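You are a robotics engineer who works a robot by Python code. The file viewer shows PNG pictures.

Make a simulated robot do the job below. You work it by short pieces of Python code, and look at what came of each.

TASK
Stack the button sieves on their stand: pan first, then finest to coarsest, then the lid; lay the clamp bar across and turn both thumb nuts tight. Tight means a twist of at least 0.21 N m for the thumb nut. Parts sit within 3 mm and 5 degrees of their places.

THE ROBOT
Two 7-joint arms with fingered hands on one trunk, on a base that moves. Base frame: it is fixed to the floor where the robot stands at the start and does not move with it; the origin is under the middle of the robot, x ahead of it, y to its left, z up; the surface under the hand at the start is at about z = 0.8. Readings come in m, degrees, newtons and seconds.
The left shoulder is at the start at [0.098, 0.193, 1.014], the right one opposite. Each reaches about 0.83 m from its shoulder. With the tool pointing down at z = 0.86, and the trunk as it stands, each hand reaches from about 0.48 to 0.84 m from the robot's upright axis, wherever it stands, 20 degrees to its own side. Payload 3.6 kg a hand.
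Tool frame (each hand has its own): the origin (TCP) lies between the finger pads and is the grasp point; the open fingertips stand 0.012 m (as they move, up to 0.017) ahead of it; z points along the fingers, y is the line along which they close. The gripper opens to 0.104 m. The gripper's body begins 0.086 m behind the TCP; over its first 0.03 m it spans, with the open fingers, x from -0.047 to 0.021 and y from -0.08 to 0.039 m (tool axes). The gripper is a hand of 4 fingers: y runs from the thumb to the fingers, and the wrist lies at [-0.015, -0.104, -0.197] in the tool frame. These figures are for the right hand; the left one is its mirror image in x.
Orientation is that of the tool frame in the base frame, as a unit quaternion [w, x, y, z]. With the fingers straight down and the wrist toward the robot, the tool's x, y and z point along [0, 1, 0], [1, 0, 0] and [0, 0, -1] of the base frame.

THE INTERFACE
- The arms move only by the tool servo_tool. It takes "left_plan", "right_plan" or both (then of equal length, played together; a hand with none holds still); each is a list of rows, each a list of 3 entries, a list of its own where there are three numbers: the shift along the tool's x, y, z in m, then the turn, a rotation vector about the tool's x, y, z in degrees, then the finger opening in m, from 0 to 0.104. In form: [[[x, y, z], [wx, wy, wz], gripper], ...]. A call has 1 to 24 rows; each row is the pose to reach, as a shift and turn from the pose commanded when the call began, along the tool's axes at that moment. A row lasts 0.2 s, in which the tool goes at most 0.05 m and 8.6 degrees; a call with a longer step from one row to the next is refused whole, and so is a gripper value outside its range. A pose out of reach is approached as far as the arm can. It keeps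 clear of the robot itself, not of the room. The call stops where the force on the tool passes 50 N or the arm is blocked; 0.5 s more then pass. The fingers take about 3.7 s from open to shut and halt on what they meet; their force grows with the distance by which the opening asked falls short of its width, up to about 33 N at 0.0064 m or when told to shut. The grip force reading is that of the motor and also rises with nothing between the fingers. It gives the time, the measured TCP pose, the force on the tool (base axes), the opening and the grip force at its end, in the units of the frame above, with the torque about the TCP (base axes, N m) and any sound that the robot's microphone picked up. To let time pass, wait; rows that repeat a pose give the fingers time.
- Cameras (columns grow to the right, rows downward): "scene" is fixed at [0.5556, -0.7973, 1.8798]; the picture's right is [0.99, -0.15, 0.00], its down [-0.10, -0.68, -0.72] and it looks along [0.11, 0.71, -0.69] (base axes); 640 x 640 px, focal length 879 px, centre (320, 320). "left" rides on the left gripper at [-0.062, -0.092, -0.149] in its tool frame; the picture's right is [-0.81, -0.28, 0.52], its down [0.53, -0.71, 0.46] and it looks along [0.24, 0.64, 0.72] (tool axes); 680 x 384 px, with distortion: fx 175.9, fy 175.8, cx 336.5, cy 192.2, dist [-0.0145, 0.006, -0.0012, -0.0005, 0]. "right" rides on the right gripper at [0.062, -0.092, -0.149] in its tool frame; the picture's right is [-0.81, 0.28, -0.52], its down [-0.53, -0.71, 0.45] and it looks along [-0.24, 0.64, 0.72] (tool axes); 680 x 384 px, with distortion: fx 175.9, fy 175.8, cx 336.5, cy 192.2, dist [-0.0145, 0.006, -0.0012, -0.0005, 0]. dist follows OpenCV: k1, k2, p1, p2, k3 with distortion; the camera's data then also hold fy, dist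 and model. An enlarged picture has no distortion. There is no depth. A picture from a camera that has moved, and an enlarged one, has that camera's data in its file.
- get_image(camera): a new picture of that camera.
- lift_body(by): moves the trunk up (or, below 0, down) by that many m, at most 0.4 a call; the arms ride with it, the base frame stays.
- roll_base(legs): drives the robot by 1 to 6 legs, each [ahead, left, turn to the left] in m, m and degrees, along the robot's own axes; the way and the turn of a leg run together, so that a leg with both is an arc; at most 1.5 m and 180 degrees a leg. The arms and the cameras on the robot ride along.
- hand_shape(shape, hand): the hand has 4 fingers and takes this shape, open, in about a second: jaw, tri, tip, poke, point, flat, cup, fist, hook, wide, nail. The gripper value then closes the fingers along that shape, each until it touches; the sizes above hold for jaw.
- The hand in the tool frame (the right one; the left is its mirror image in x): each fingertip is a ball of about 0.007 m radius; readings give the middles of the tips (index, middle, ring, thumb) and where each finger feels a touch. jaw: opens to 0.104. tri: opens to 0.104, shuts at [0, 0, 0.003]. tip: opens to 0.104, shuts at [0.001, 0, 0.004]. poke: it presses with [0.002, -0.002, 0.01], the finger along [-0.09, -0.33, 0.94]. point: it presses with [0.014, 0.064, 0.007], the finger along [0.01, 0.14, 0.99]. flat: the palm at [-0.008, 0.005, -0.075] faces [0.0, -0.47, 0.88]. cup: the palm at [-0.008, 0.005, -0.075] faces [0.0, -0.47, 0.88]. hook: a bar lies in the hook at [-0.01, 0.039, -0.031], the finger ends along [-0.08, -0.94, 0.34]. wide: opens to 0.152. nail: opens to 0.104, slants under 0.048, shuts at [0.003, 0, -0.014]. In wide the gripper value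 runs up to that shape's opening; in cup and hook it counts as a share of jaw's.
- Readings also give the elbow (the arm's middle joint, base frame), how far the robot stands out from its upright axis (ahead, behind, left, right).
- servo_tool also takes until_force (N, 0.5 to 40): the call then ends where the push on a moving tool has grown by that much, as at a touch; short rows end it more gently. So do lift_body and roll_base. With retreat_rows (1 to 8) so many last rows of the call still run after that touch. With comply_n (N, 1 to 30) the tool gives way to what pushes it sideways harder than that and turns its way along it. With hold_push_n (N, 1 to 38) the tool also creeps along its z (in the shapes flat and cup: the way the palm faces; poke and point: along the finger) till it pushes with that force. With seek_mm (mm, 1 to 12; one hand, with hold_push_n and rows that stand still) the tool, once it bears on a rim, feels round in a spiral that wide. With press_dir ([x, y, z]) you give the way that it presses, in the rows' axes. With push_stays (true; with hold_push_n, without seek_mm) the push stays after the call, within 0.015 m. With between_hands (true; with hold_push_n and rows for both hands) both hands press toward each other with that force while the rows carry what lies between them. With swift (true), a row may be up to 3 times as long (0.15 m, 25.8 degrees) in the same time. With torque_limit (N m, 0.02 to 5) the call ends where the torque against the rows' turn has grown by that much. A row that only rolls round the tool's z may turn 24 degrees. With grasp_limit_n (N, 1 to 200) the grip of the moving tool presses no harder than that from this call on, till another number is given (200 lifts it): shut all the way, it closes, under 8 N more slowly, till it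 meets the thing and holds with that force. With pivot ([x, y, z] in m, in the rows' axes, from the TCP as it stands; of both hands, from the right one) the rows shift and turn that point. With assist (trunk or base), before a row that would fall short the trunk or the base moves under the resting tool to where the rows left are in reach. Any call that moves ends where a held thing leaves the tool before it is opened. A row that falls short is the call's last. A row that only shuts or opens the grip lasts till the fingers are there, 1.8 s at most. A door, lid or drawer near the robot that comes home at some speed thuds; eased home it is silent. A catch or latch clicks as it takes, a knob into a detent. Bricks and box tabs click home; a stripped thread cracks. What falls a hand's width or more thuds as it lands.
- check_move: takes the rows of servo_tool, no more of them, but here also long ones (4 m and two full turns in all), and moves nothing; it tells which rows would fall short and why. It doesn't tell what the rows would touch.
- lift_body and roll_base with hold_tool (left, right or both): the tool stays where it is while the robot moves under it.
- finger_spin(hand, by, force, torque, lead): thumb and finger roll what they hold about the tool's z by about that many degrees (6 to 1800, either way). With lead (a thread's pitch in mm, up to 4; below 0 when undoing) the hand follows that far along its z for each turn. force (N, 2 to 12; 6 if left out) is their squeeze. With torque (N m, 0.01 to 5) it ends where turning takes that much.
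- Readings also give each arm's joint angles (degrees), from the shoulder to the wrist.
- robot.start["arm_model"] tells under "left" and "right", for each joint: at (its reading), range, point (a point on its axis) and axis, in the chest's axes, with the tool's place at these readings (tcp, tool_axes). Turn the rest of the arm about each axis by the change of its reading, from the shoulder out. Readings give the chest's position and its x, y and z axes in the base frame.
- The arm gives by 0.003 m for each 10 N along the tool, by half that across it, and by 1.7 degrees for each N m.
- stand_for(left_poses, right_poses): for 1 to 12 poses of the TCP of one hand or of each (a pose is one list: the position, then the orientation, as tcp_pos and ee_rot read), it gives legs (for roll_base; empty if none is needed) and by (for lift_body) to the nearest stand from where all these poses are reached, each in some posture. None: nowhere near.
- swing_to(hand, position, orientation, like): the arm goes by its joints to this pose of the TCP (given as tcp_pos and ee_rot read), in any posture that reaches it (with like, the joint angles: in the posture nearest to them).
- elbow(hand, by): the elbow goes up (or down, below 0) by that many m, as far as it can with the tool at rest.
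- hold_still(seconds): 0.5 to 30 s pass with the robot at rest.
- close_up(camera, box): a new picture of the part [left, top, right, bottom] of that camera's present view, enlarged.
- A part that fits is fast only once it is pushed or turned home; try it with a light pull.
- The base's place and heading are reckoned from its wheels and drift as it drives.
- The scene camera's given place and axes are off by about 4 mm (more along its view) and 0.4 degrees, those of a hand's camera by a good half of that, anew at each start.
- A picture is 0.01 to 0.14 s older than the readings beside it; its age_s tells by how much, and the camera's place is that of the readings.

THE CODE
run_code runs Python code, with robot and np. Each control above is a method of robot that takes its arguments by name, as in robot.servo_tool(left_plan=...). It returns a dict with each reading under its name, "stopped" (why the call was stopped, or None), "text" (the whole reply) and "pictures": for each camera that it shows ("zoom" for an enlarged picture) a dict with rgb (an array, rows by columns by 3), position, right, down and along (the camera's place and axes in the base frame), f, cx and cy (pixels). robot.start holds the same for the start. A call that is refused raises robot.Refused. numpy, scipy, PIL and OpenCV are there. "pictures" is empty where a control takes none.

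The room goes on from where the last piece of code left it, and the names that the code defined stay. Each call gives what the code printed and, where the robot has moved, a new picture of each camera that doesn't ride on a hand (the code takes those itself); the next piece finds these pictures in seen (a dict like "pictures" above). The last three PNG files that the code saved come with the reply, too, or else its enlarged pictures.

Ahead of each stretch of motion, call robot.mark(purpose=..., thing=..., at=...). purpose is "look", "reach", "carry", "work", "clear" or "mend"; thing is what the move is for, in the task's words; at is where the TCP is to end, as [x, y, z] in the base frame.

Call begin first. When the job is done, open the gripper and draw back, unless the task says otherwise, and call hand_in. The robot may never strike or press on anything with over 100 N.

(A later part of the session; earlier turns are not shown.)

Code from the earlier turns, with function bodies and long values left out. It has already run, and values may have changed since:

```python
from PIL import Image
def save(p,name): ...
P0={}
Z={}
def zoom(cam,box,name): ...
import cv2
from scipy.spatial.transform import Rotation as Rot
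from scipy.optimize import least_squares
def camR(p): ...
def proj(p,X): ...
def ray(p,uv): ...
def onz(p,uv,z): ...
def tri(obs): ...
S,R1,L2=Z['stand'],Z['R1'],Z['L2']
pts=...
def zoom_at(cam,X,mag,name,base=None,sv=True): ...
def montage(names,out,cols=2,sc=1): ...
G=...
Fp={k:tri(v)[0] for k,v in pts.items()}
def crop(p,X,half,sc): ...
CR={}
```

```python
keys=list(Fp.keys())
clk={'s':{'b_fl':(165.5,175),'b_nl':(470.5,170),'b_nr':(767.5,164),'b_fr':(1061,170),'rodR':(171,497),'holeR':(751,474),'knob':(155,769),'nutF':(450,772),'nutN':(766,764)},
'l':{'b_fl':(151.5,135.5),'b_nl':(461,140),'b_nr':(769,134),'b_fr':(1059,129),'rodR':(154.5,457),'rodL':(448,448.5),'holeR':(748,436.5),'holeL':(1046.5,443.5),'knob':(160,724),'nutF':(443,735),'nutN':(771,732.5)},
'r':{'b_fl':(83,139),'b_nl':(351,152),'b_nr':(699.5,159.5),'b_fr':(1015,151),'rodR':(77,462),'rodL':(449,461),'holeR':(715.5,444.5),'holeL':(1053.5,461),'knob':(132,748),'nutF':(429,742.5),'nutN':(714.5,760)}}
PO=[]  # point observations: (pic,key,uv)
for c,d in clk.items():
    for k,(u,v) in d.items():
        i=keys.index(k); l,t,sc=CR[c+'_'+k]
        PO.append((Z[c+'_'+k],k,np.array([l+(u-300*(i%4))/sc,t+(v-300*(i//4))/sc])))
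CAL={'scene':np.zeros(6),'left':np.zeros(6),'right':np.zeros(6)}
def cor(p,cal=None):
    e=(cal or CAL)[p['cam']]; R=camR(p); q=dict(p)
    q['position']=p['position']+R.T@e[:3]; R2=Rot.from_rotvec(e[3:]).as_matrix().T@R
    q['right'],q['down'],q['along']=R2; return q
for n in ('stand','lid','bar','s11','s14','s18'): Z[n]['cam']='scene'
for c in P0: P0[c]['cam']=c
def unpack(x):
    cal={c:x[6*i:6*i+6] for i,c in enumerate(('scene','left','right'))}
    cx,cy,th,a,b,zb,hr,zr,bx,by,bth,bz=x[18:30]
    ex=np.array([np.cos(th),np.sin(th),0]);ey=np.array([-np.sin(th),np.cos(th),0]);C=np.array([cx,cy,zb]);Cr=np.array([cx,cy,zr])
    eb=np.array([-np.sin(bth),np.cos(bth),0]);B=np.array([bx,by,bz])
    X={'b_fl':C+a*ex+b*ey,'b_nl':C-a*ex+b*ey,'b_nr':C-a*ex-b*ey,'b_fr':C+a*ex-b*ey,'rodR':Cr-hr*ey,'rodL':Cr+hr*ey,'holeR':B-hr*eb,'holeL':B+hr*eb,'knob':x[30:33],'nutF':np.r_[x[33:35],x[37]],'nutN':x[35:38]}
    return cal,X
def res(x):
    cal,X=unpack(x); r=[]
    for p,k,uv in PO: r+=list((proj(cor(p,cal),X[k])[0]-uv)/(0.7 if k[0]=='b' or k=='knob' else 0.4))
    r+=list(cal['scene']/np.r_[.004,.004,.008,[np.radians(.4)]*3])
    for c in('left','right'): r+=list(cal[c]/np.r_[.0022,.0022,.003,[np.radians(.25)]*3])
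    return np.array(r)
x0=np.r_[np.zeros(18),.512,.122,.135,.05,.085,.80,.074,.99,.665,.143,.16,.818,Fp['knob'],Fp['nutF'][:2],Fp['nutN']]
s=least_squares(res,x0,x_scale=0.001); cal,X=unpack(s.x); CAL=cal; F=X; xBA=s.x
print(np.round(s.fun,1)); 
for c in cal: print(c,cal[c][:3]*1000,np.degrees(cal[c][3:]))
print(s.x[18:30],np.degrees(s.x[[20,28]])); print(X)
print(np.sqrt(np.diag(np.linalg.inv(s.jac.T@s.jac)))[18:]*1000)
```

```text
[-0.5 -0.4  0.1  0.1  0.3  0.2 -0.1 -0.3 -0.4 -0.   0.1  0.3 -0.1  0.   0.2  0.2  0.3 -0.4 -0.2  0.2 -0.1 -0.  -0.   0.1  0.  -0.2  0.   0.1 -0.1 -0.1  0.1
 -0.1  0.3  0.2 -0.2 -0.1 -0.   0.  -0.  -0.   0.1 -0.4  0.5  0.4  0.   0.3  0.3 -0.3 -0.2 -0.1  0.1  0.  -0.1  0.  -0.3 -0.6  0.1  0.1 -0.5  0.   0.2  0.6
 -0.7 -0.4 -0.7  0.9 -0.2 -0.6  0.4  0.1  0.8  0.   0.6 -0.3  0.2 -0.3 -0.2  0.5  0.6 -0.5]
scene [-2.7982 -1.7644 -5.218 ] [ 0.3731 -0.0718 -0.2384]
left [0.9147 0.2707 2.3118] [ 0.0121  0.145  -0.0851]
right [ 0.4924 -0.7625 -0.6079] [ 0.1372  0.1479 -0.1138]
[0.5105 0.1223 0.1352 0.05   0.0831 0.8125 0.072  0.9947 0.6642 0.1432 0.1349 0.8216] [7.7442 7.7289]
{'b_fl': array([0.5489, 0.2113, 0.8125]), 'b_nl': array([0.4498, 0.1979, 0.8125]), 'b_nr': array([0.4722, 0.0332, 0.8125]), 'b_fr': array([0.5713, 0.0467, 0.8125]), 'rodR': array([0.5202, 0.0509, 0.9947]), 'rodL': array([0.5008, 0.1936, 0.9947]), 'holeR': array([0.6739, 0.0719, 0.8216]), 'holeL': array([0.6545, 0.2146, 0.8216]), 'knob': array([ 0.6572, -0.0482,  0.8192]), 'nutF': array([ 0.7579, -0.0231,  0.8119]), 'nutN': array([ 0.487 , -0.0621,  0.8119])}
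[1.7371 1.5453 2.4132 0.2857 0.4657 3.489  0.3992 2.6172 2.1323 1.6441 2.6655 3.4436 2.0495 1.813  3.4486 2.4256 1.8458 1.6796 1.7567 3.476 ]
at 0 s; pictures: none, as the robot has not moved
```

```python
from scipy.ndimage import map_coordinates, gaussian_filter
def circ(C,R,a): return np.c_[C[0]+R*np.cos(a),C[1]+R*np.sin(a),np.full(len(a),C[2])]
def gold(p):
    if 'gold' not in p:
        im=np.asarray(p['rgb']).astype(float); p['gold']=gaussian_filter((im[...,0]-im[...,2])/(im[...,0]+im[...,2]+25),0.6)
    return p['gold']
def edge_pts(p,C,R,a,w,mode='gold',sign=-1,thr=0.02):
    q=cor(p); uv=proj(q,circ(C,R,a)); t=proj(q,circ(C,R,a+1e-3))-uv; o=proj(q,circ(C,R+1e-4,a))-uv
    n=np.c_[t[:,1],-t[:,0]]; n/=np.linalg.norm(n,axis=1)[:,None]; n*=np.sign((n*o).sum(1))[:,None]
    im=gold(p) if mode=='gold' else gaussian_filter(np.asarray(p['rgb']).astype(float).mean(2)/255,0.6)
    s=np.arange(-w,w+.01,0.25); out=[]
    H,W=im.shape
    for u,nn in zip(uv,n):
        P=u+s[:,None]*nn
        if P.min()<2 or P[:,0].max()>W-2 or P[:,1].max()>H-2: continue
        g=sign*np.gradient(map_coordinates(im,[P[:,1]-.5,P[:,0]-.5],order=1),s); g=gaussian_filter(g,2)
        i=np.argmax(g)
        if g[i]>thr and 0<i<len(s)-1: out.append(P[i])
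    return np.array(out).reshape(-1,2)
def onzs(q,uv,z):
    if q.get('dist') is not None: return np.array([onz(q,u,z) for u in uv])
    d=np.c_[(uv[:,0]-q['cx'])/q['f'],(uv[:,1]-q['cy'])/q['f'],np.ones(len(uv))]@camR(q)
    return q['position']+d*((z-q['position'][2])/d[:,2])[:,None]
def far_angles(p,C,half=88,n=70):
    d=np.array(C[:2])-p['position'][:2]; a0=np.arctan2(d[1],d[0]); return a0+np.radians(np.linspace(-half,half,n))
def fit_rim(pics,C,R,fixR=False,fixz=False,ws=(14,6,3),half=88):
    C=np.array(C,float); R0=R; z0=C[2]
    for w in ws:
        obs=[(cor(p),edge_pts(p,C,R,far_angles(p,C,half),w)) for p in pics]
        def f(x):
            return np.concatenate([(np.linalg.norm(onzs(q,uv,x[2])[:,:2]-x[:2],axis=1)-x[3])*1000 for q,uv in obs if len(uv)])
        free=[0,1]+([] if fixz else [2])+([] if fixR else [3]); xx=np.r_[C,R]
        def g(y): xx[free]=y; return f(xx)
        s=least_squares(g,xx[free].copy(),loss='cauchy',f_scale=0.15 if w<5 else 0.4,x_scale=.001); xx[free]=s.x; C=xx[:3].copy();R=xx[3]
    return C,R,np.median(np.abs(s.fun)),[len(o[1]) for o in obs]
def draw(p,curves,sc=1):
    im=np.asarray(p['rgb']).astype(np.uint8).copy(); q=cor(p)
    if sc!=1: im=cv2.resize(im,None,fx=sc,fy=sc,interpolation=cv2.INTER_CUBIC)
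    for X in curves:
        for u in proj(q,X)*sc:
            if 0<=u[0]<im.shape[1] and 0<=u[1]<im.shape[0]: im[int(u[1]),int(u[0])]=(255,0,0)
    return im
A=np.linspace(0,2*np.pi,200)
init={'s11':onz(cor(Z['s11']),(318,287),0.832),'s14':onz(cor(Z['s14']),(322,266),.832),'s18':onz(cor(Z['s18']),(323,292),.832),'pan':onz(cor(Z['l_pan']),(330,185),.828),'s22':onz(cor(Z['l_s22']),(337,188),.832),'lid':onz(cor(Z['lid']),(234,244),.82)}
RIM={}
for k in G:
    pics=[Z['l_'+k],Z['r_'+k],Z[k] if k in Z else Z['s_'+k]]
    C,R,e,n=fit_rim(pics,init[k],0.052,ws=(20,10,5,3)); RIM[k]=(C,R); print(k,init[k],C,round(R,4),e,n)
montage([draw(Z[k] if k in Z else Z['s_'+k],[circ(*RIM[k],A),circ(np.r_[RIM[k][0][:2],0.8],RIM[k][1],A)]) for k in G],'a.png',cols=3)
```

```text
s11 [ 0.8481 -0.0394  0.832 ] [ 0.8485 -0.0384  0.8324] 0.0548 0.15846444799963097 [70, 70, 70]
s14 [0.8233 0.1217 0.832 ] [0.8236 0.1225 0.8321] 0.055 0.1258017558438823 [70, 70, 70]
s18 [0.7722 0.2961 0.832 ] [0.7725 0.2972 0.8319] 0.055 0.007207008111905638 [70, 70, 70]
pan [0.6085 0.3313 0.828 ] [0.6109 0.3324 0.8309] 0.0533 0.13896747704349524 [67, 61, 20]
s22 [0.4498 0.2957 0.832 ] [0.4542 0.2975 0.8345] 0.0526 0.11859957497070694 [70, 10, 27]
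lid [ 0.657  -0.0493  0.82  ] [ 0.6572 -0.0481  0.8205] 0.053 0.0767646630733046 [64, 67, 62]
at 0 s; pictures: a.png
```

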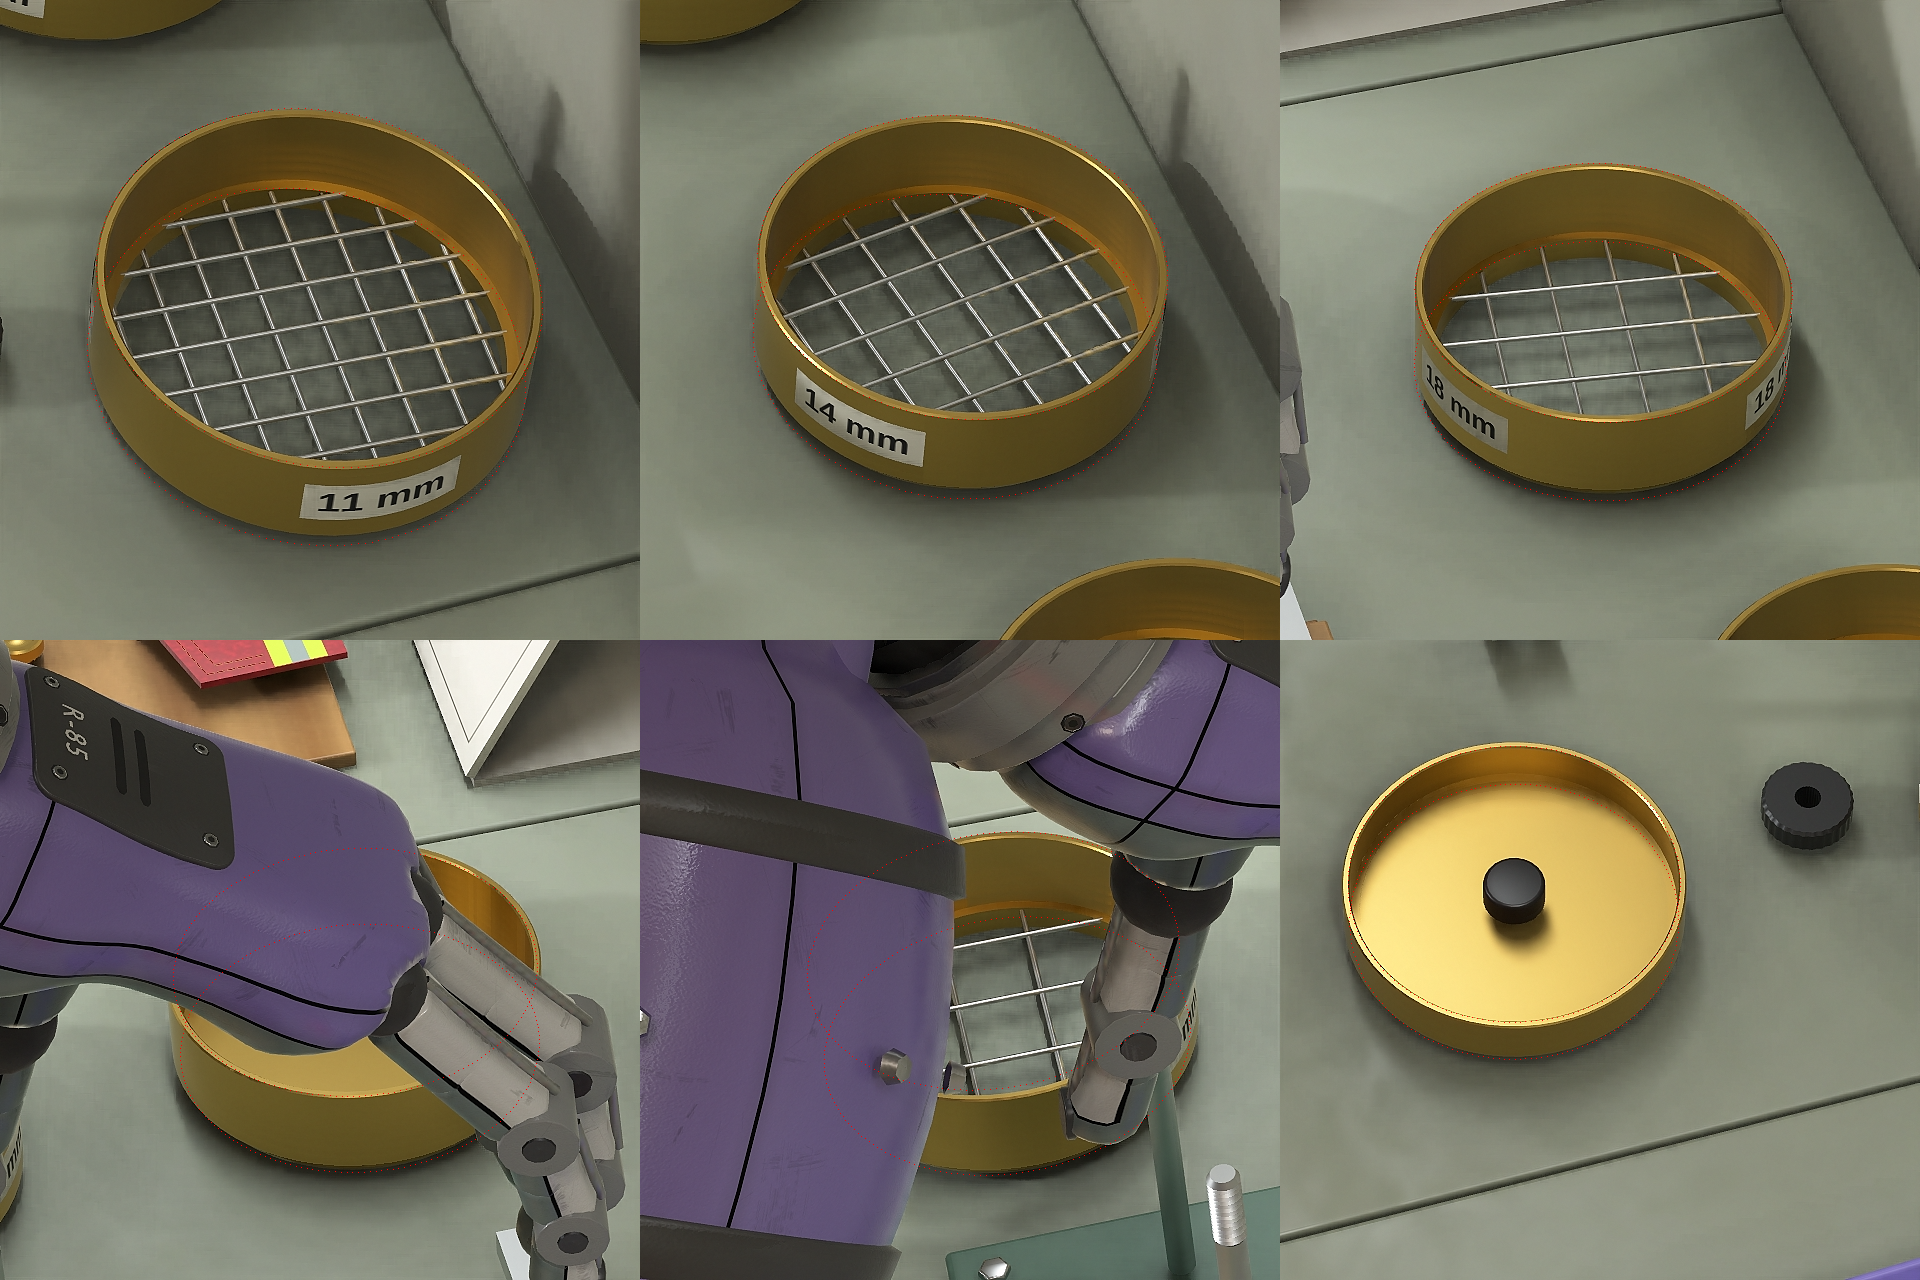

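```python
def gold(p):
    if 'gold2' not in p:
        im=np.asarray(p['rgb']).astype(float); p['gold2']=gaussian_filter(np.clip((im[...,0]-im[...,2])/(im[...,0]+im[...,2]+25),-1,0.25),0.6)
    return p['gold2']
for k in G:
    pics=[Z['l_'+k],Z['r_'+k],Z[k] if k in Z else Z['s_'+k]]
    C,R,e,n=fit_rim(pics,init[k],0.055,ws=(10,5,3)); print(k,C,round(R,4),e,n)
    C,R,e,n=fit_rim(pics,init[k],0.0551,fixR=True,ws=(10,5,3)); RIM[k]=(C,R); print('   ',C,round(R,4),e,n)
def z_at(p,uv,C,R,near=True):
    q=cor(p); d=ray(q,uv); o=q['position'][:2]-np.array(C[:2]); a=d[:2]@d[:2]; b=o@d[:2]; c=o@o-R*R
    t=(-b+(-1 if near else 1)*np.sqrt(b*b-a*c))/a; return q['position'][2]+t*d[2]
print('wall bottom s11',z_at(Z['s11'],(330,535),RIM['s11'][0],.055),'s18',z_at(Z['s18'],(330,490),RIM['s18'][0],.055),'pan',z_at(Z['s_pan'],(340,526),RIM['pan'][0],.055),'lid',z_at(Z['lid'],(235,416),RIM['lid'][0],.055))
print('lid floor',z_at(Z['lid'],(235,138),RIM['lid'][0],.0525,False))
C0=np.array([xBA[18],xBA[19],0.0])
def rect(p,C,z,half=0.08,res=0.00025):
    q=cor(p); n=int(2*half/res); g=(np.arange(n)+.5)*res-half
    XX,YY=np.meshgrid(C[0]-g,C[1]-g,indexing='ij'); uv=proj(q,np.c_[XX.ravel(),YY.ravel(),np.full(n*n,z)])-.5
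    return cv2.remap(np.asarray(p['rgb']).astype(np.uint8),uv[:,0].reshape(n,n).astype(np.float32),uv[:,1].reshape(n,n).astype(np.float32),cv2.INTER_CUBIC)
zoom_at('left',[C0[0],C0[1],.812],5,'l_ring',P0['left'],False);zoom_at('right',[C0[0],C0[1],.812],4.5,'r_ring',P0['right'],False);zoom_at('scene',[C0[0],C0[1],.812],6,'s_ring',P0['scene'],False)
cv=[circ([C0[0],C0[1],.815],.0565,A),circ([C0[0],C0[1],.815],.0615,A),circ([C0[0],C0[1],.810],.0565,A)]
montage([draw(Z[n],cv,1.4) for n in('l_ring','r_ring','s_ring')],'a.png')
montage([crop(Z['s18'],np.r_[RIM['s18'][0][:2]+[0,-.045],.805],100,3)[0],crop(Z['l_nutF'],F['nutF'],50,6)[0],crop(Z['s_nutF'],F['nutF'],100,3)[0],crop(Z['s_nutN'],F['nutN'],100,3)[0],crop(Z['s_knob'],F['knob'],100,3)[0],crop(Z['l_knob'],F['knob'],50,6)[0]],'b.png',cols=3)
```

```text
s11 [ 0.8488 -0.0384  0.8325] 0.055 0.16905029046340725 [70, 70, 70]
    [ 0.8488 -0.0384  0.8324] 0.0551 0.17584940292528564 [70, 70, 70]
s14 [0.8239 0.1225 0.8321] 0.0553 0.1572796308663589 [70, 70, 70]
    [0.8239 0.1225 0.8324] 0.0551 0.20795209262734413 [70, 70, 70]
s18 [0.7725 0.2972 0.8321] 0.0551 0.014470394311481838 [70, 70, 70]
    [0.7725 0.2972 0.8322] 0.0551 0.01332865025137353 [70, 70, 70]
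pan [0.6104 0.3324 0.8317] 0.0553 0.09221668831583402 [70, 70, 26]
    [0.6103 0.3323 0.8322] 0.0551 0.08180212833812026 [70, 70, 26]
s22 [0.4543 0.2975 0.8345] 0.0527 0.07184561262529865 [70, 10, 27]
    [0.4521 0.2967 0.8332] 0.0551 0.31352497313723304 [67, 11, 16]
lid [ 0.6572 -0.0482  0.8203] 0.0552 0.06388172497425598 [70, 70, 70]
    [ 0.6572 -0.0482  0.8204] 0.0551 0.07508084296430073 [70, 70, 70]
wall bottom s11 0.8046973660587708 s18 0.804501505934504 pan 0.8045481441641384 lid 0.8049969201825999
lid floor 0.8040901104592135
at 0 s; pictures: a.png, b.png
```

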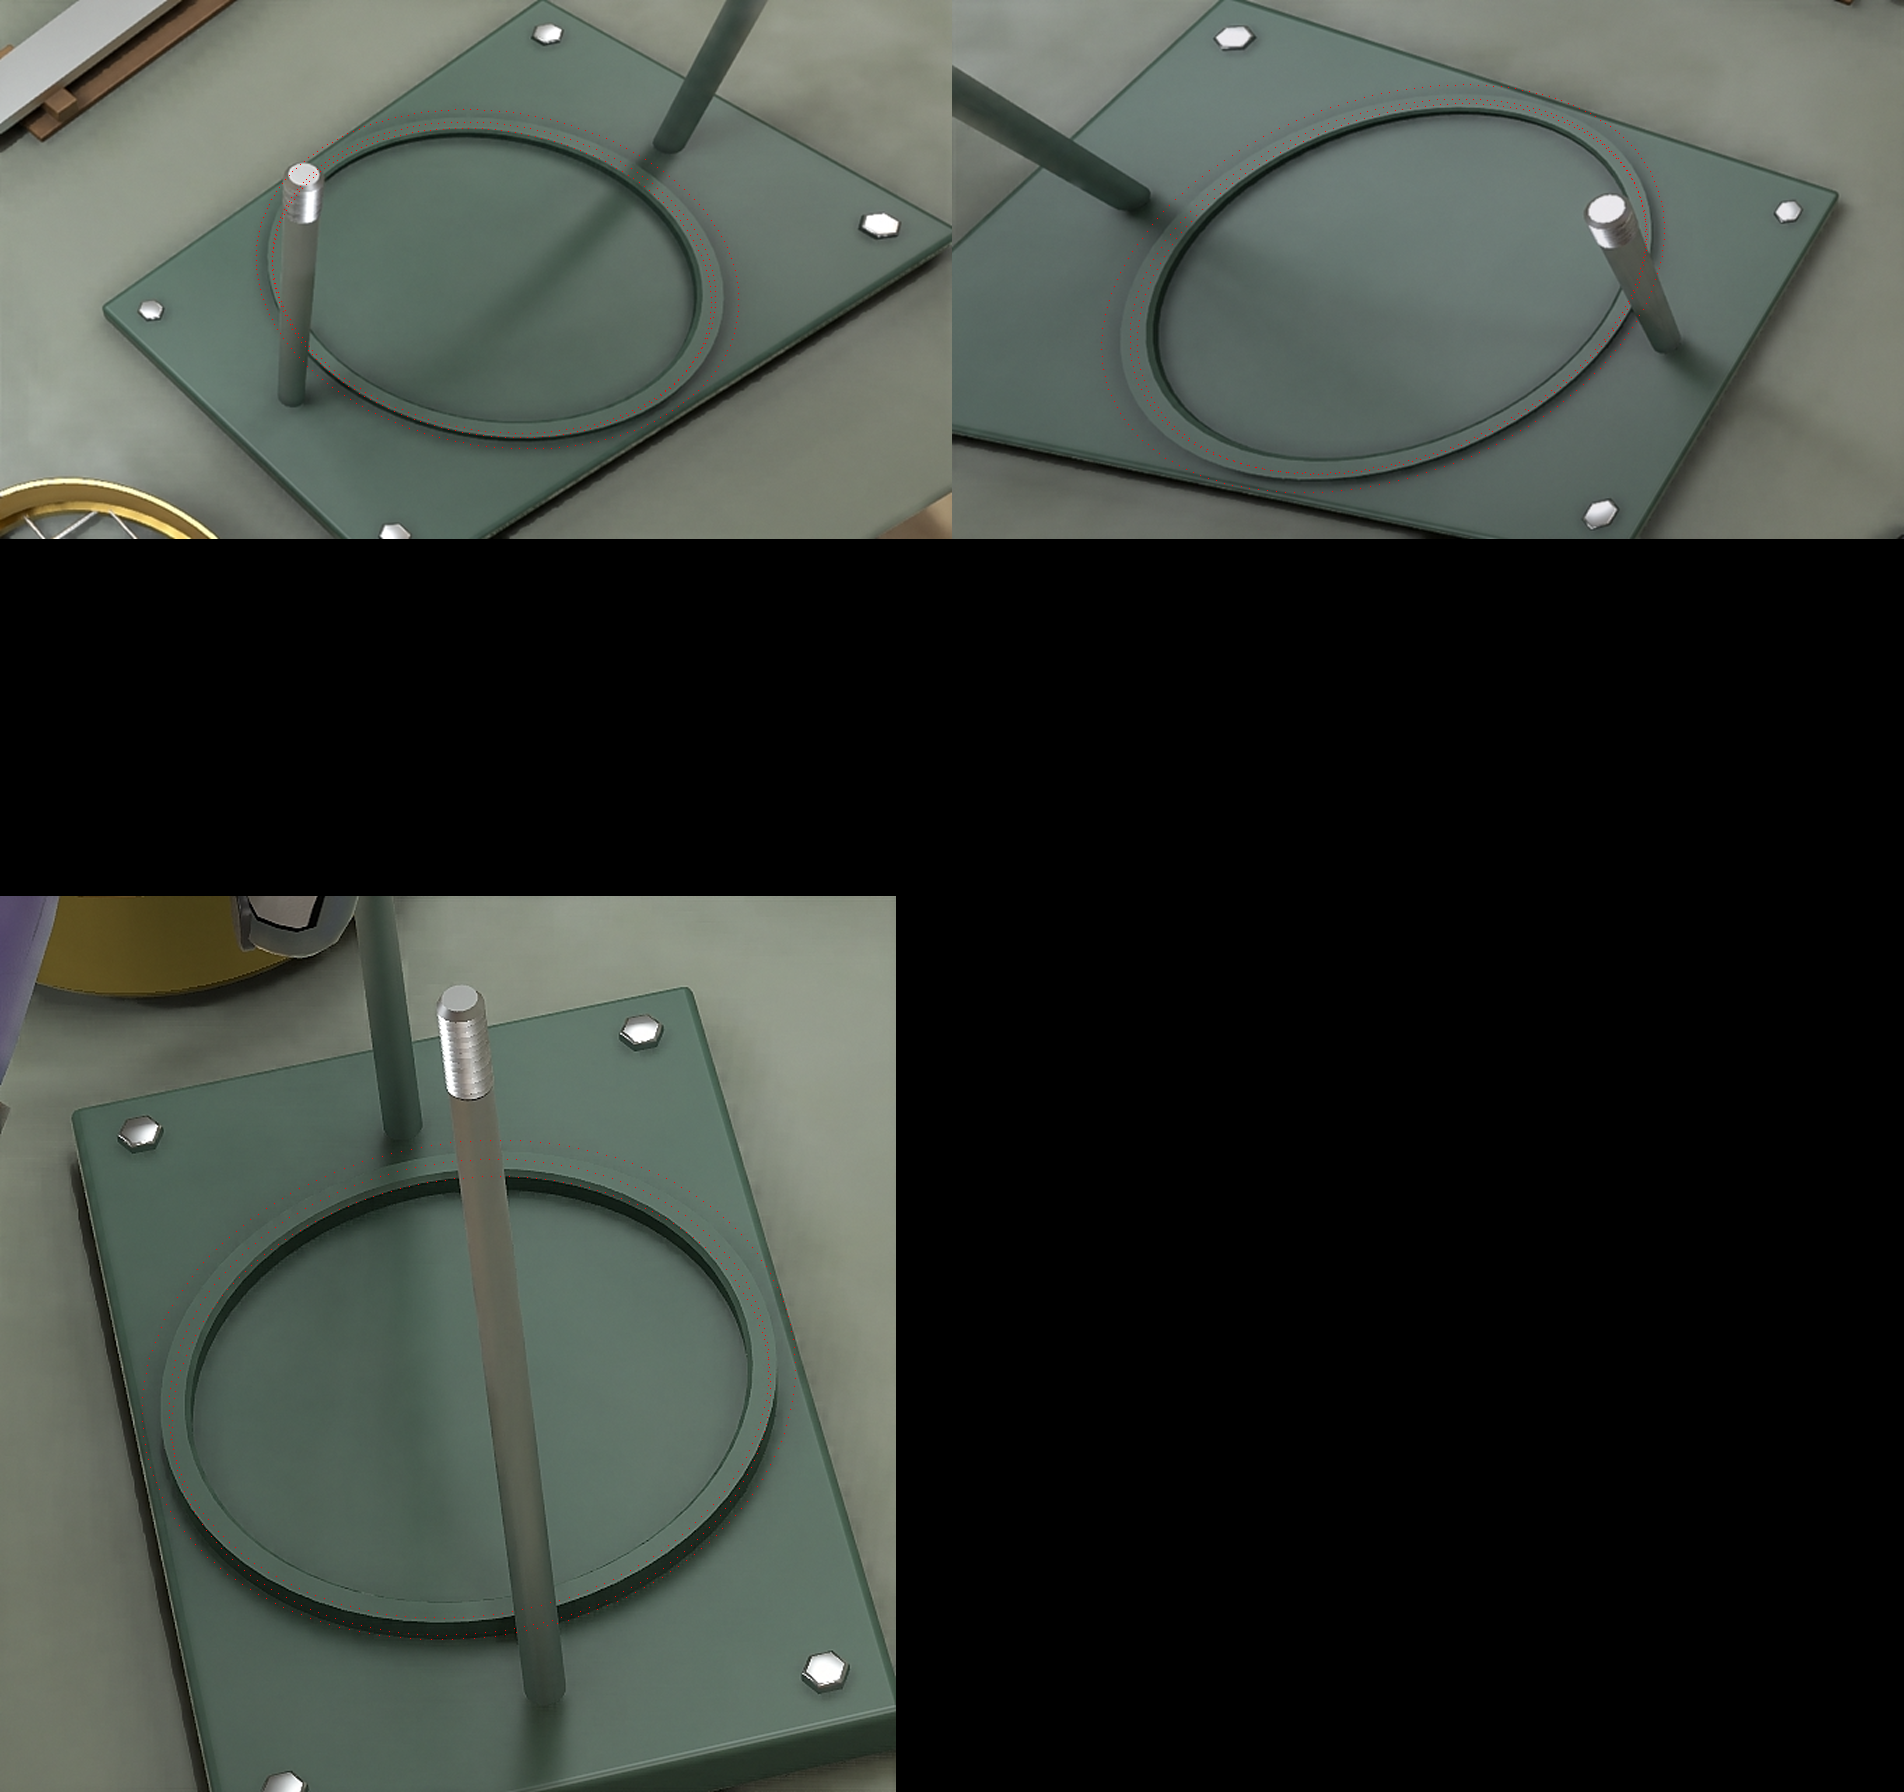

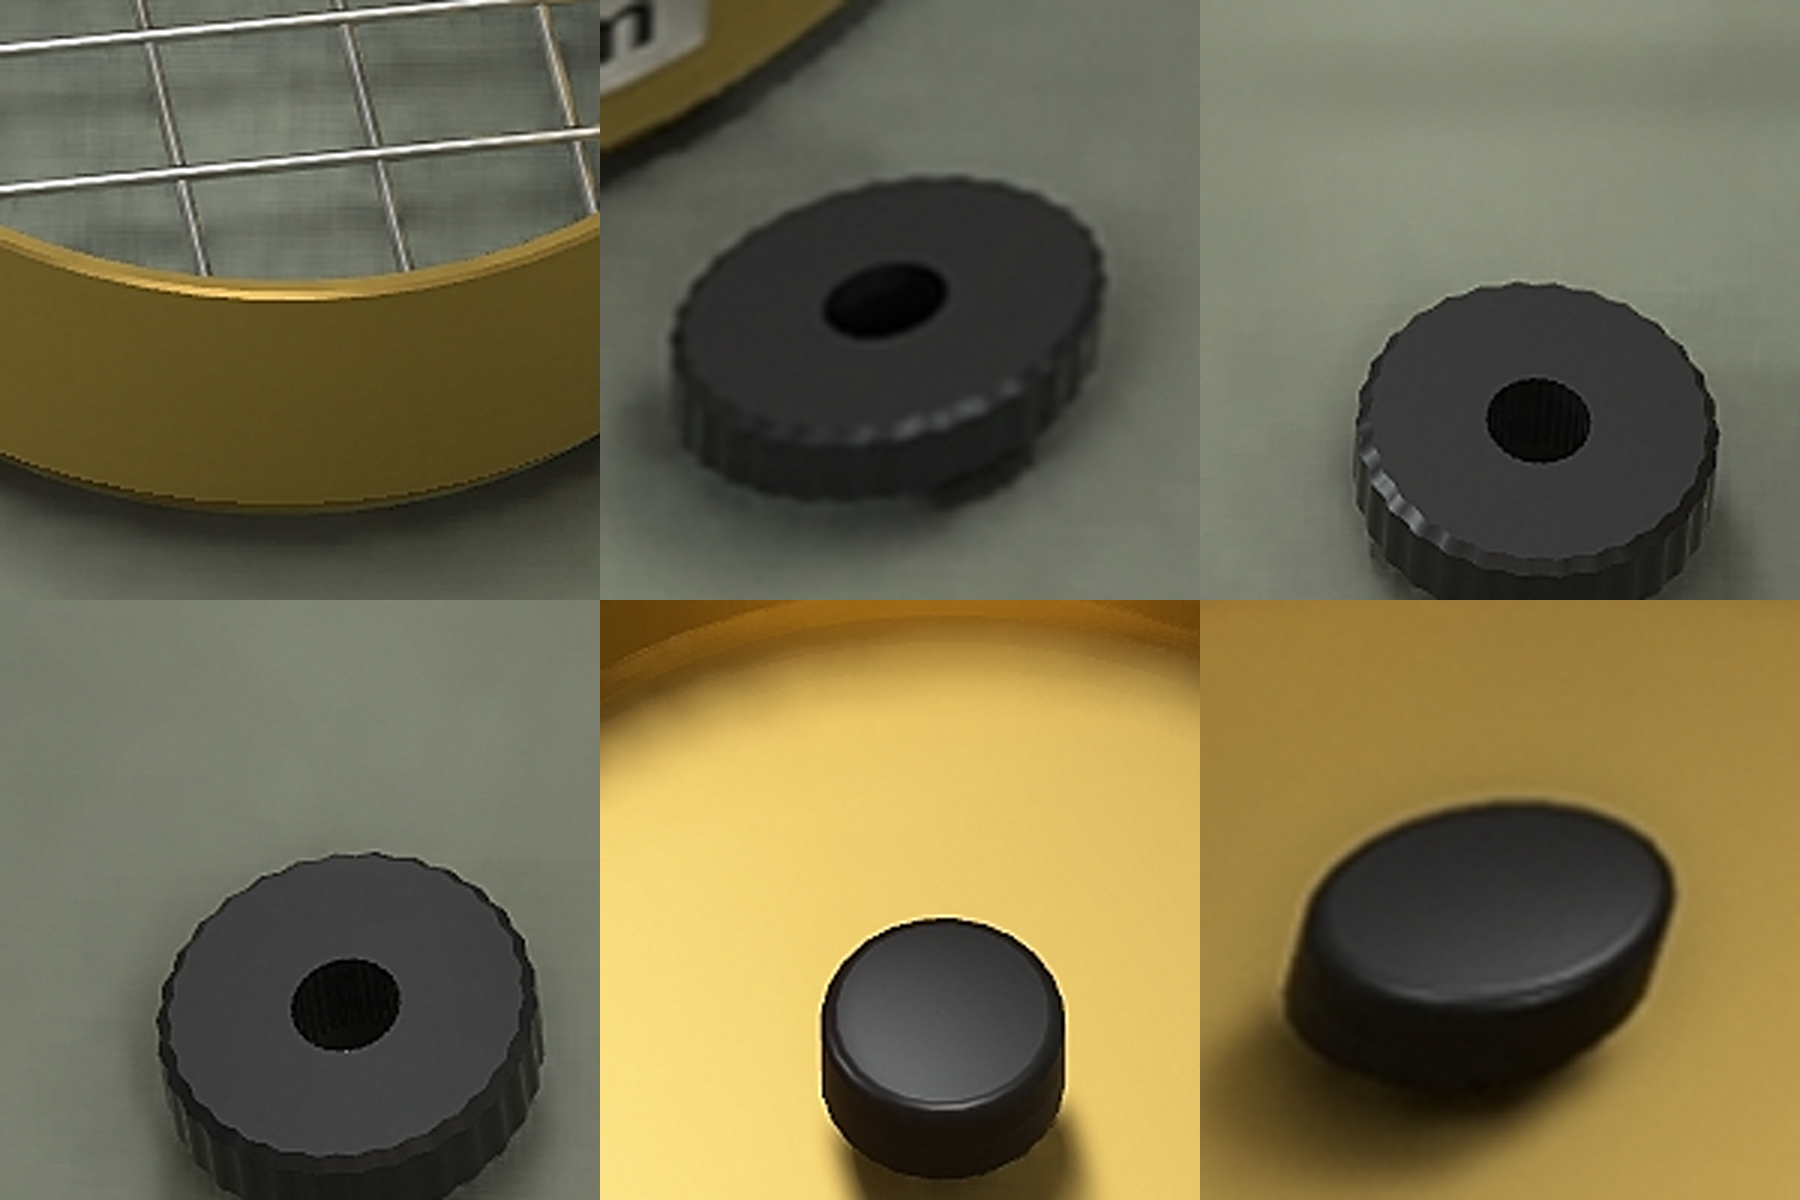

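```python
sc=cor(P0['scene']);lc=cor(P0['left']);rc=cor(P0['right'])
w1,w2=onz(sc,(508,510),.799),onz(sc,(383,271),.799);print('wall',w1,w2)
print('front',onz(sc,(168,595),.799),onz(sc,(140,430),.799),onz(lc,(426,323),.799))
n=np.array([w2[1]-w1[1],-(w2[0]-w1[0]),0]);n/=np.linalg.norm(n)
for uv in[(497,0),(560,68),(640,150)]:
    d=ray(sc,uv);t=(w1-sc['position'])@n/(d@n);X=sc['position']+t*d;print('shelf back',X)
for uv in[(378,0),(640,300)]: print('shelf front',onz(sc,uv,X[2]))
for z in(0.05,.2,.3): print('base',onz(lc,(560,365),z),onz(lc,(625,350),z),onz(lc,(595,355),z))
def q_down(yaw):
    a=np.radians(yaw); y=np.array([np.cos(a),np.sin(a),0]); z=np.array([0,0,-1.]); return Rot.from_matrix(np.c_[np.cross(y,z),y,z])
def wxyz(R): q=R.as_quat(); return [float(q[3]),float(q[0]),float(q[1]),float(q[2])]
def pose(p,yaw): return [float(v) for v in p]+wxyz(q_down(yaw))
Lp=[pose([.610,.332,.825],7.7),pose([.5105,.1223,.836],7.7),pose([.7725,.297,.825],0),pose([.452,.297,.825],-10),pose([.5105,.1223,1.0],7.7)]
Rp=[pose([.849,-.038,.825],10),pose([.824,.1225,.825],25),pose([.5105,.1223,.865],7.7),pose([.657,-.048,.815],7.7),pose([.5105,.1223,1.02],7.7),pose([.487,-.062,.81],7.7)]
print(robot.stand_for(left_poses=Lp,right_poses=Rp))
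print(robot.stand_for(left_poses=Lp))
print(robot.stand_for(right_poses=Rp))
print(robot.stand_for(right_poses=Rp[:1]))
zoom('left',[440,240,680,384],'a');zoom('right',[150,270,500,384],'b');zoom('scene',[0,0,320,320],'c')
```

```text
wall [ 0.9329 -0.103   0.799 ] [0.8565 0.4539 0.799 ]
front [ 0.438  -0.1699  0.799 ] [0.3992 0.1247 0.799 ] [0.3655 0.3835 0.799 ]
shelf back [0.8975 0.1548 1.4548]
shelf back [ 0.9191 -0.0026  1.4489]
shelf back [ 0.9405 -0.1587  1.4466]
shelf front [0.765  0.1923 1.4466]
shelf front [ 0.858  -0.3532  1.4466]
base [0.0925 0.1083 0.05  ] [ 0.0965 -0.0949  0.05  ] [ 0.0983 -0.0106  0.05  ]
base [0.1262 0.1301 0.2   ] [ 0.1297 -0.0492  0.2   ] [0.1313 0.0252 0.2   ]
base [0.1486 0.1447 0.3   ] [ 0.1519 -0.0187  0.3   ] [0.1533 0.0491 0.3   ]
{'stopped': None, 'text': 'legs: [[0.15, 0.0, 0.0], [0.0, 0.0, 15.0]]\nby: 0.2', 'legs': [[0.15, 0.0, 0.0], [0.0, 0.0, 15.0]], 'by': 0.2, 'pictures': {}}
{'stopped': None, 'text': 'legs: [[0.15, -0.075, 0.0]]\nby: -0.2', 'legs': [[0.15, -0.075, 0.0]], 'by': -0.2, 'pictures': {}}
{'stopped': None, 'text': 'legs: [[0.075, 0.15, 0.0], [0.0, 0.0, 30.0]]\nby: -0.2', 'legs': [[0.075, 0.15, 0.0], [0.0, 0.0, 30.0]], 'by': -0.2, 'pictures': {}}
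{'stopped': None, 'text': 'legs: [[0.225, 0.0, 0.0]]\nby: 0.0', 'legs': [[0.225, 0.0, 0.0]], 'by': 0.0, 'pictures': {}}
a (385, 680, 3) {'position': array([0.3783, 0.2945, 1.3303]), 'right': array([-0.2748, -0.8104, -0.5175]), 'down': array([-0.7135,  0.5327, -0.4552]), 'along': array([ 0.6445,  0.2442, -0.7246]), 'f': np.float64(460.3), 'cx': np.float64(-229.3), 'cy': np.float64(-124.1), 'age_s': np.float64(0.046)}
b (385, 680, 3) {'position': array([ 0.4714, -0.0238,  1.3117]), 'right': array([ 0.2743, -0.8108,  0.5171]), 'down': array([-0.7134, -0.5321, -0.4559]), 'along': array([ 0.6448, -0.2439, -0.7245]), 'f': np.float64(338.3), 'cx': np.float64(361.6), 'cy': np.float64(6.6), 'age_s': np.float64(0.037)}
c (640, 640, 3) {'position': array([ 0.5556, -0.7973,  1.8798]), 'right': array([ 0.9893, -0.146 ,  0.    ]), 'down': array([-0.1011, -0.6846, -0.7219]), 'along': array([ 0.1054,  0.7141, -0.692 ]), 'f': np.float64(1758.4), 'cx': np.float64(640.0), 'cy': np.float64(640.0), 'age_s': np.float64(0.046)}
at 0 s; pictures: scene, a.png, b.png, c.png
```

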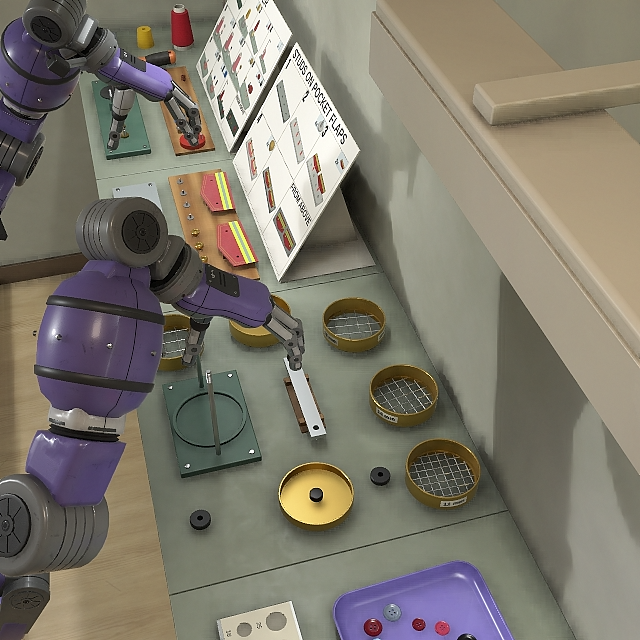

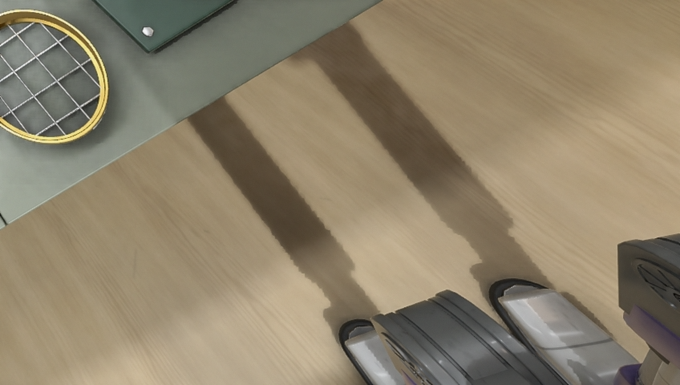

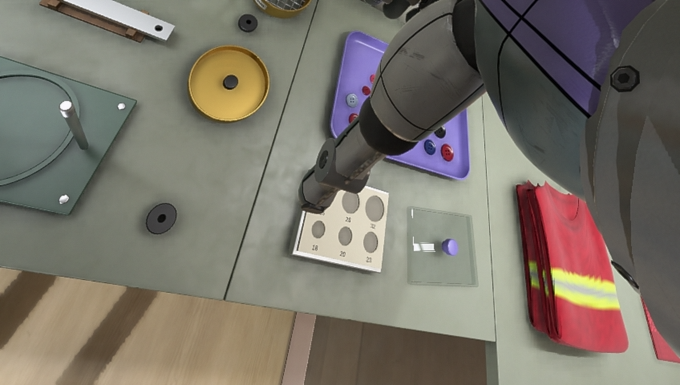

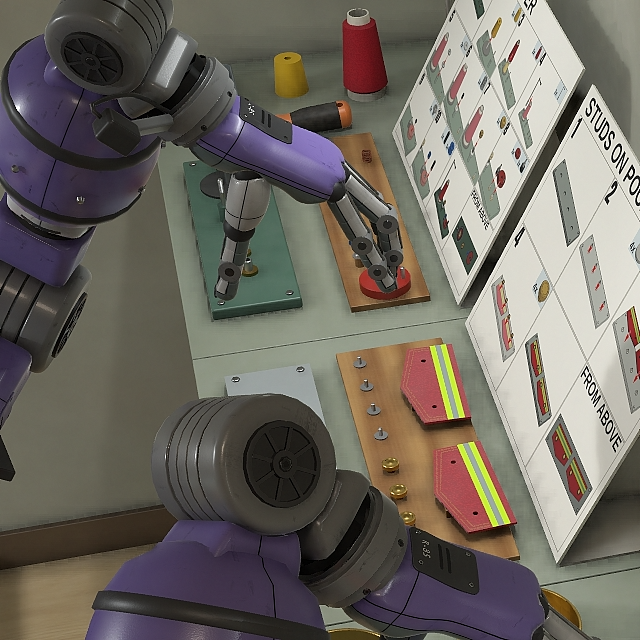

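```python
a=tri([(cor(Z['s11']),(553,92)),(cor(Z['l_s11']),(157,180)),(cor(Z['r_s11']),(316,40))]);print(a,(a[0]-w1)@n)
b=tri([(cor(Z['s14']),(542,68)),(cor(Z['l_s14']),(193,140)),(cor(Z['r_s14']),(298,14))]);print(b,(b[0]-w1)@n)
for nm,uvs in (('s11',[(430,2),(638,372)]),('s14',[(434,2),(638,370)]),('s18',[(502,12),(638,265)]),('l_s11',[(313,118)]),('r_s11',[(444,162)])):
    for uv in uvs:
        X=onz(cor(Z[nm]),uv,.799);print(nm,X,(X-w1)@n)
for k in RIM: print(k,(RIM[k][0]-w1)@n)
zoom_at('scene',a[0],6,'w1',P0['scene'],False);zoom_at('left',a[0],6,'w2',P0['left'],False);zoom_at('right',a[0],6,'w3',P0['right'],False);zoom_at('scene',w1,6,'w4',P0['scene'],False)
montage(['w1','w4','w2','w3'],'a.png')
zoom('scene',[150,230,320,400],'b')
```

```text
(array([0.9186, 0.0045, 0.8424]), [np.float64(0.4), np.float64(0.8), np.float64(0.9)]) 0.0005023882354701584
(array([0.8829, 0.159 , 0.8622]), [np.float64(7.1), np.float64(7.2), np.float64(10.3)]) -0.013894166556370121
s11 [0.91   0.0723 0.799 ] 0.0012225705362376238
s11 [ 0.9306 -0.0526  0.799 ] 0.004652168502824054
s14 [0.886  0.2473 0.799 ] 0.0011395621203994382
s14 [0.909  0.1012 0.799 ] 0.004082609239762047
s18 [0.8577 0.4507 0.799 ] 0.0007530666567206514
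s18 [0.8754 0.3289 0.799 ] 0.0017852650216302693
l_s11 [ 0.931  -0.1019  0.799 ] -0.00164495188641041
r_s11 [ 0.9329 -0.1019  0.799 ] 0.00022081411251134118
s11 -0.0745373115868047
s14 -0.0773050812274237
s18 -0.10446788422353889
pan -0.2604107162542379
s22 -0.42201246281952287
lid -0.26568759256438357
b (640, 640, 3) {'position': array([ 0.5556, -0.7973,  1.8798]), 'right': array([ 0.9893, -0.146 ,  0.    ]), 'down': array([-0.1011, -0.6846, -0.7219]), 'along': array([ 0.1054,  0.7141, -0.692 ]), 'f': np.float64(3309.9), 'cx': np.float64(640.0), 'cy': np.float64(338.8), 'age_s': np.float64(0.046)}
at 0 s; pictures: a.png, b.png
```

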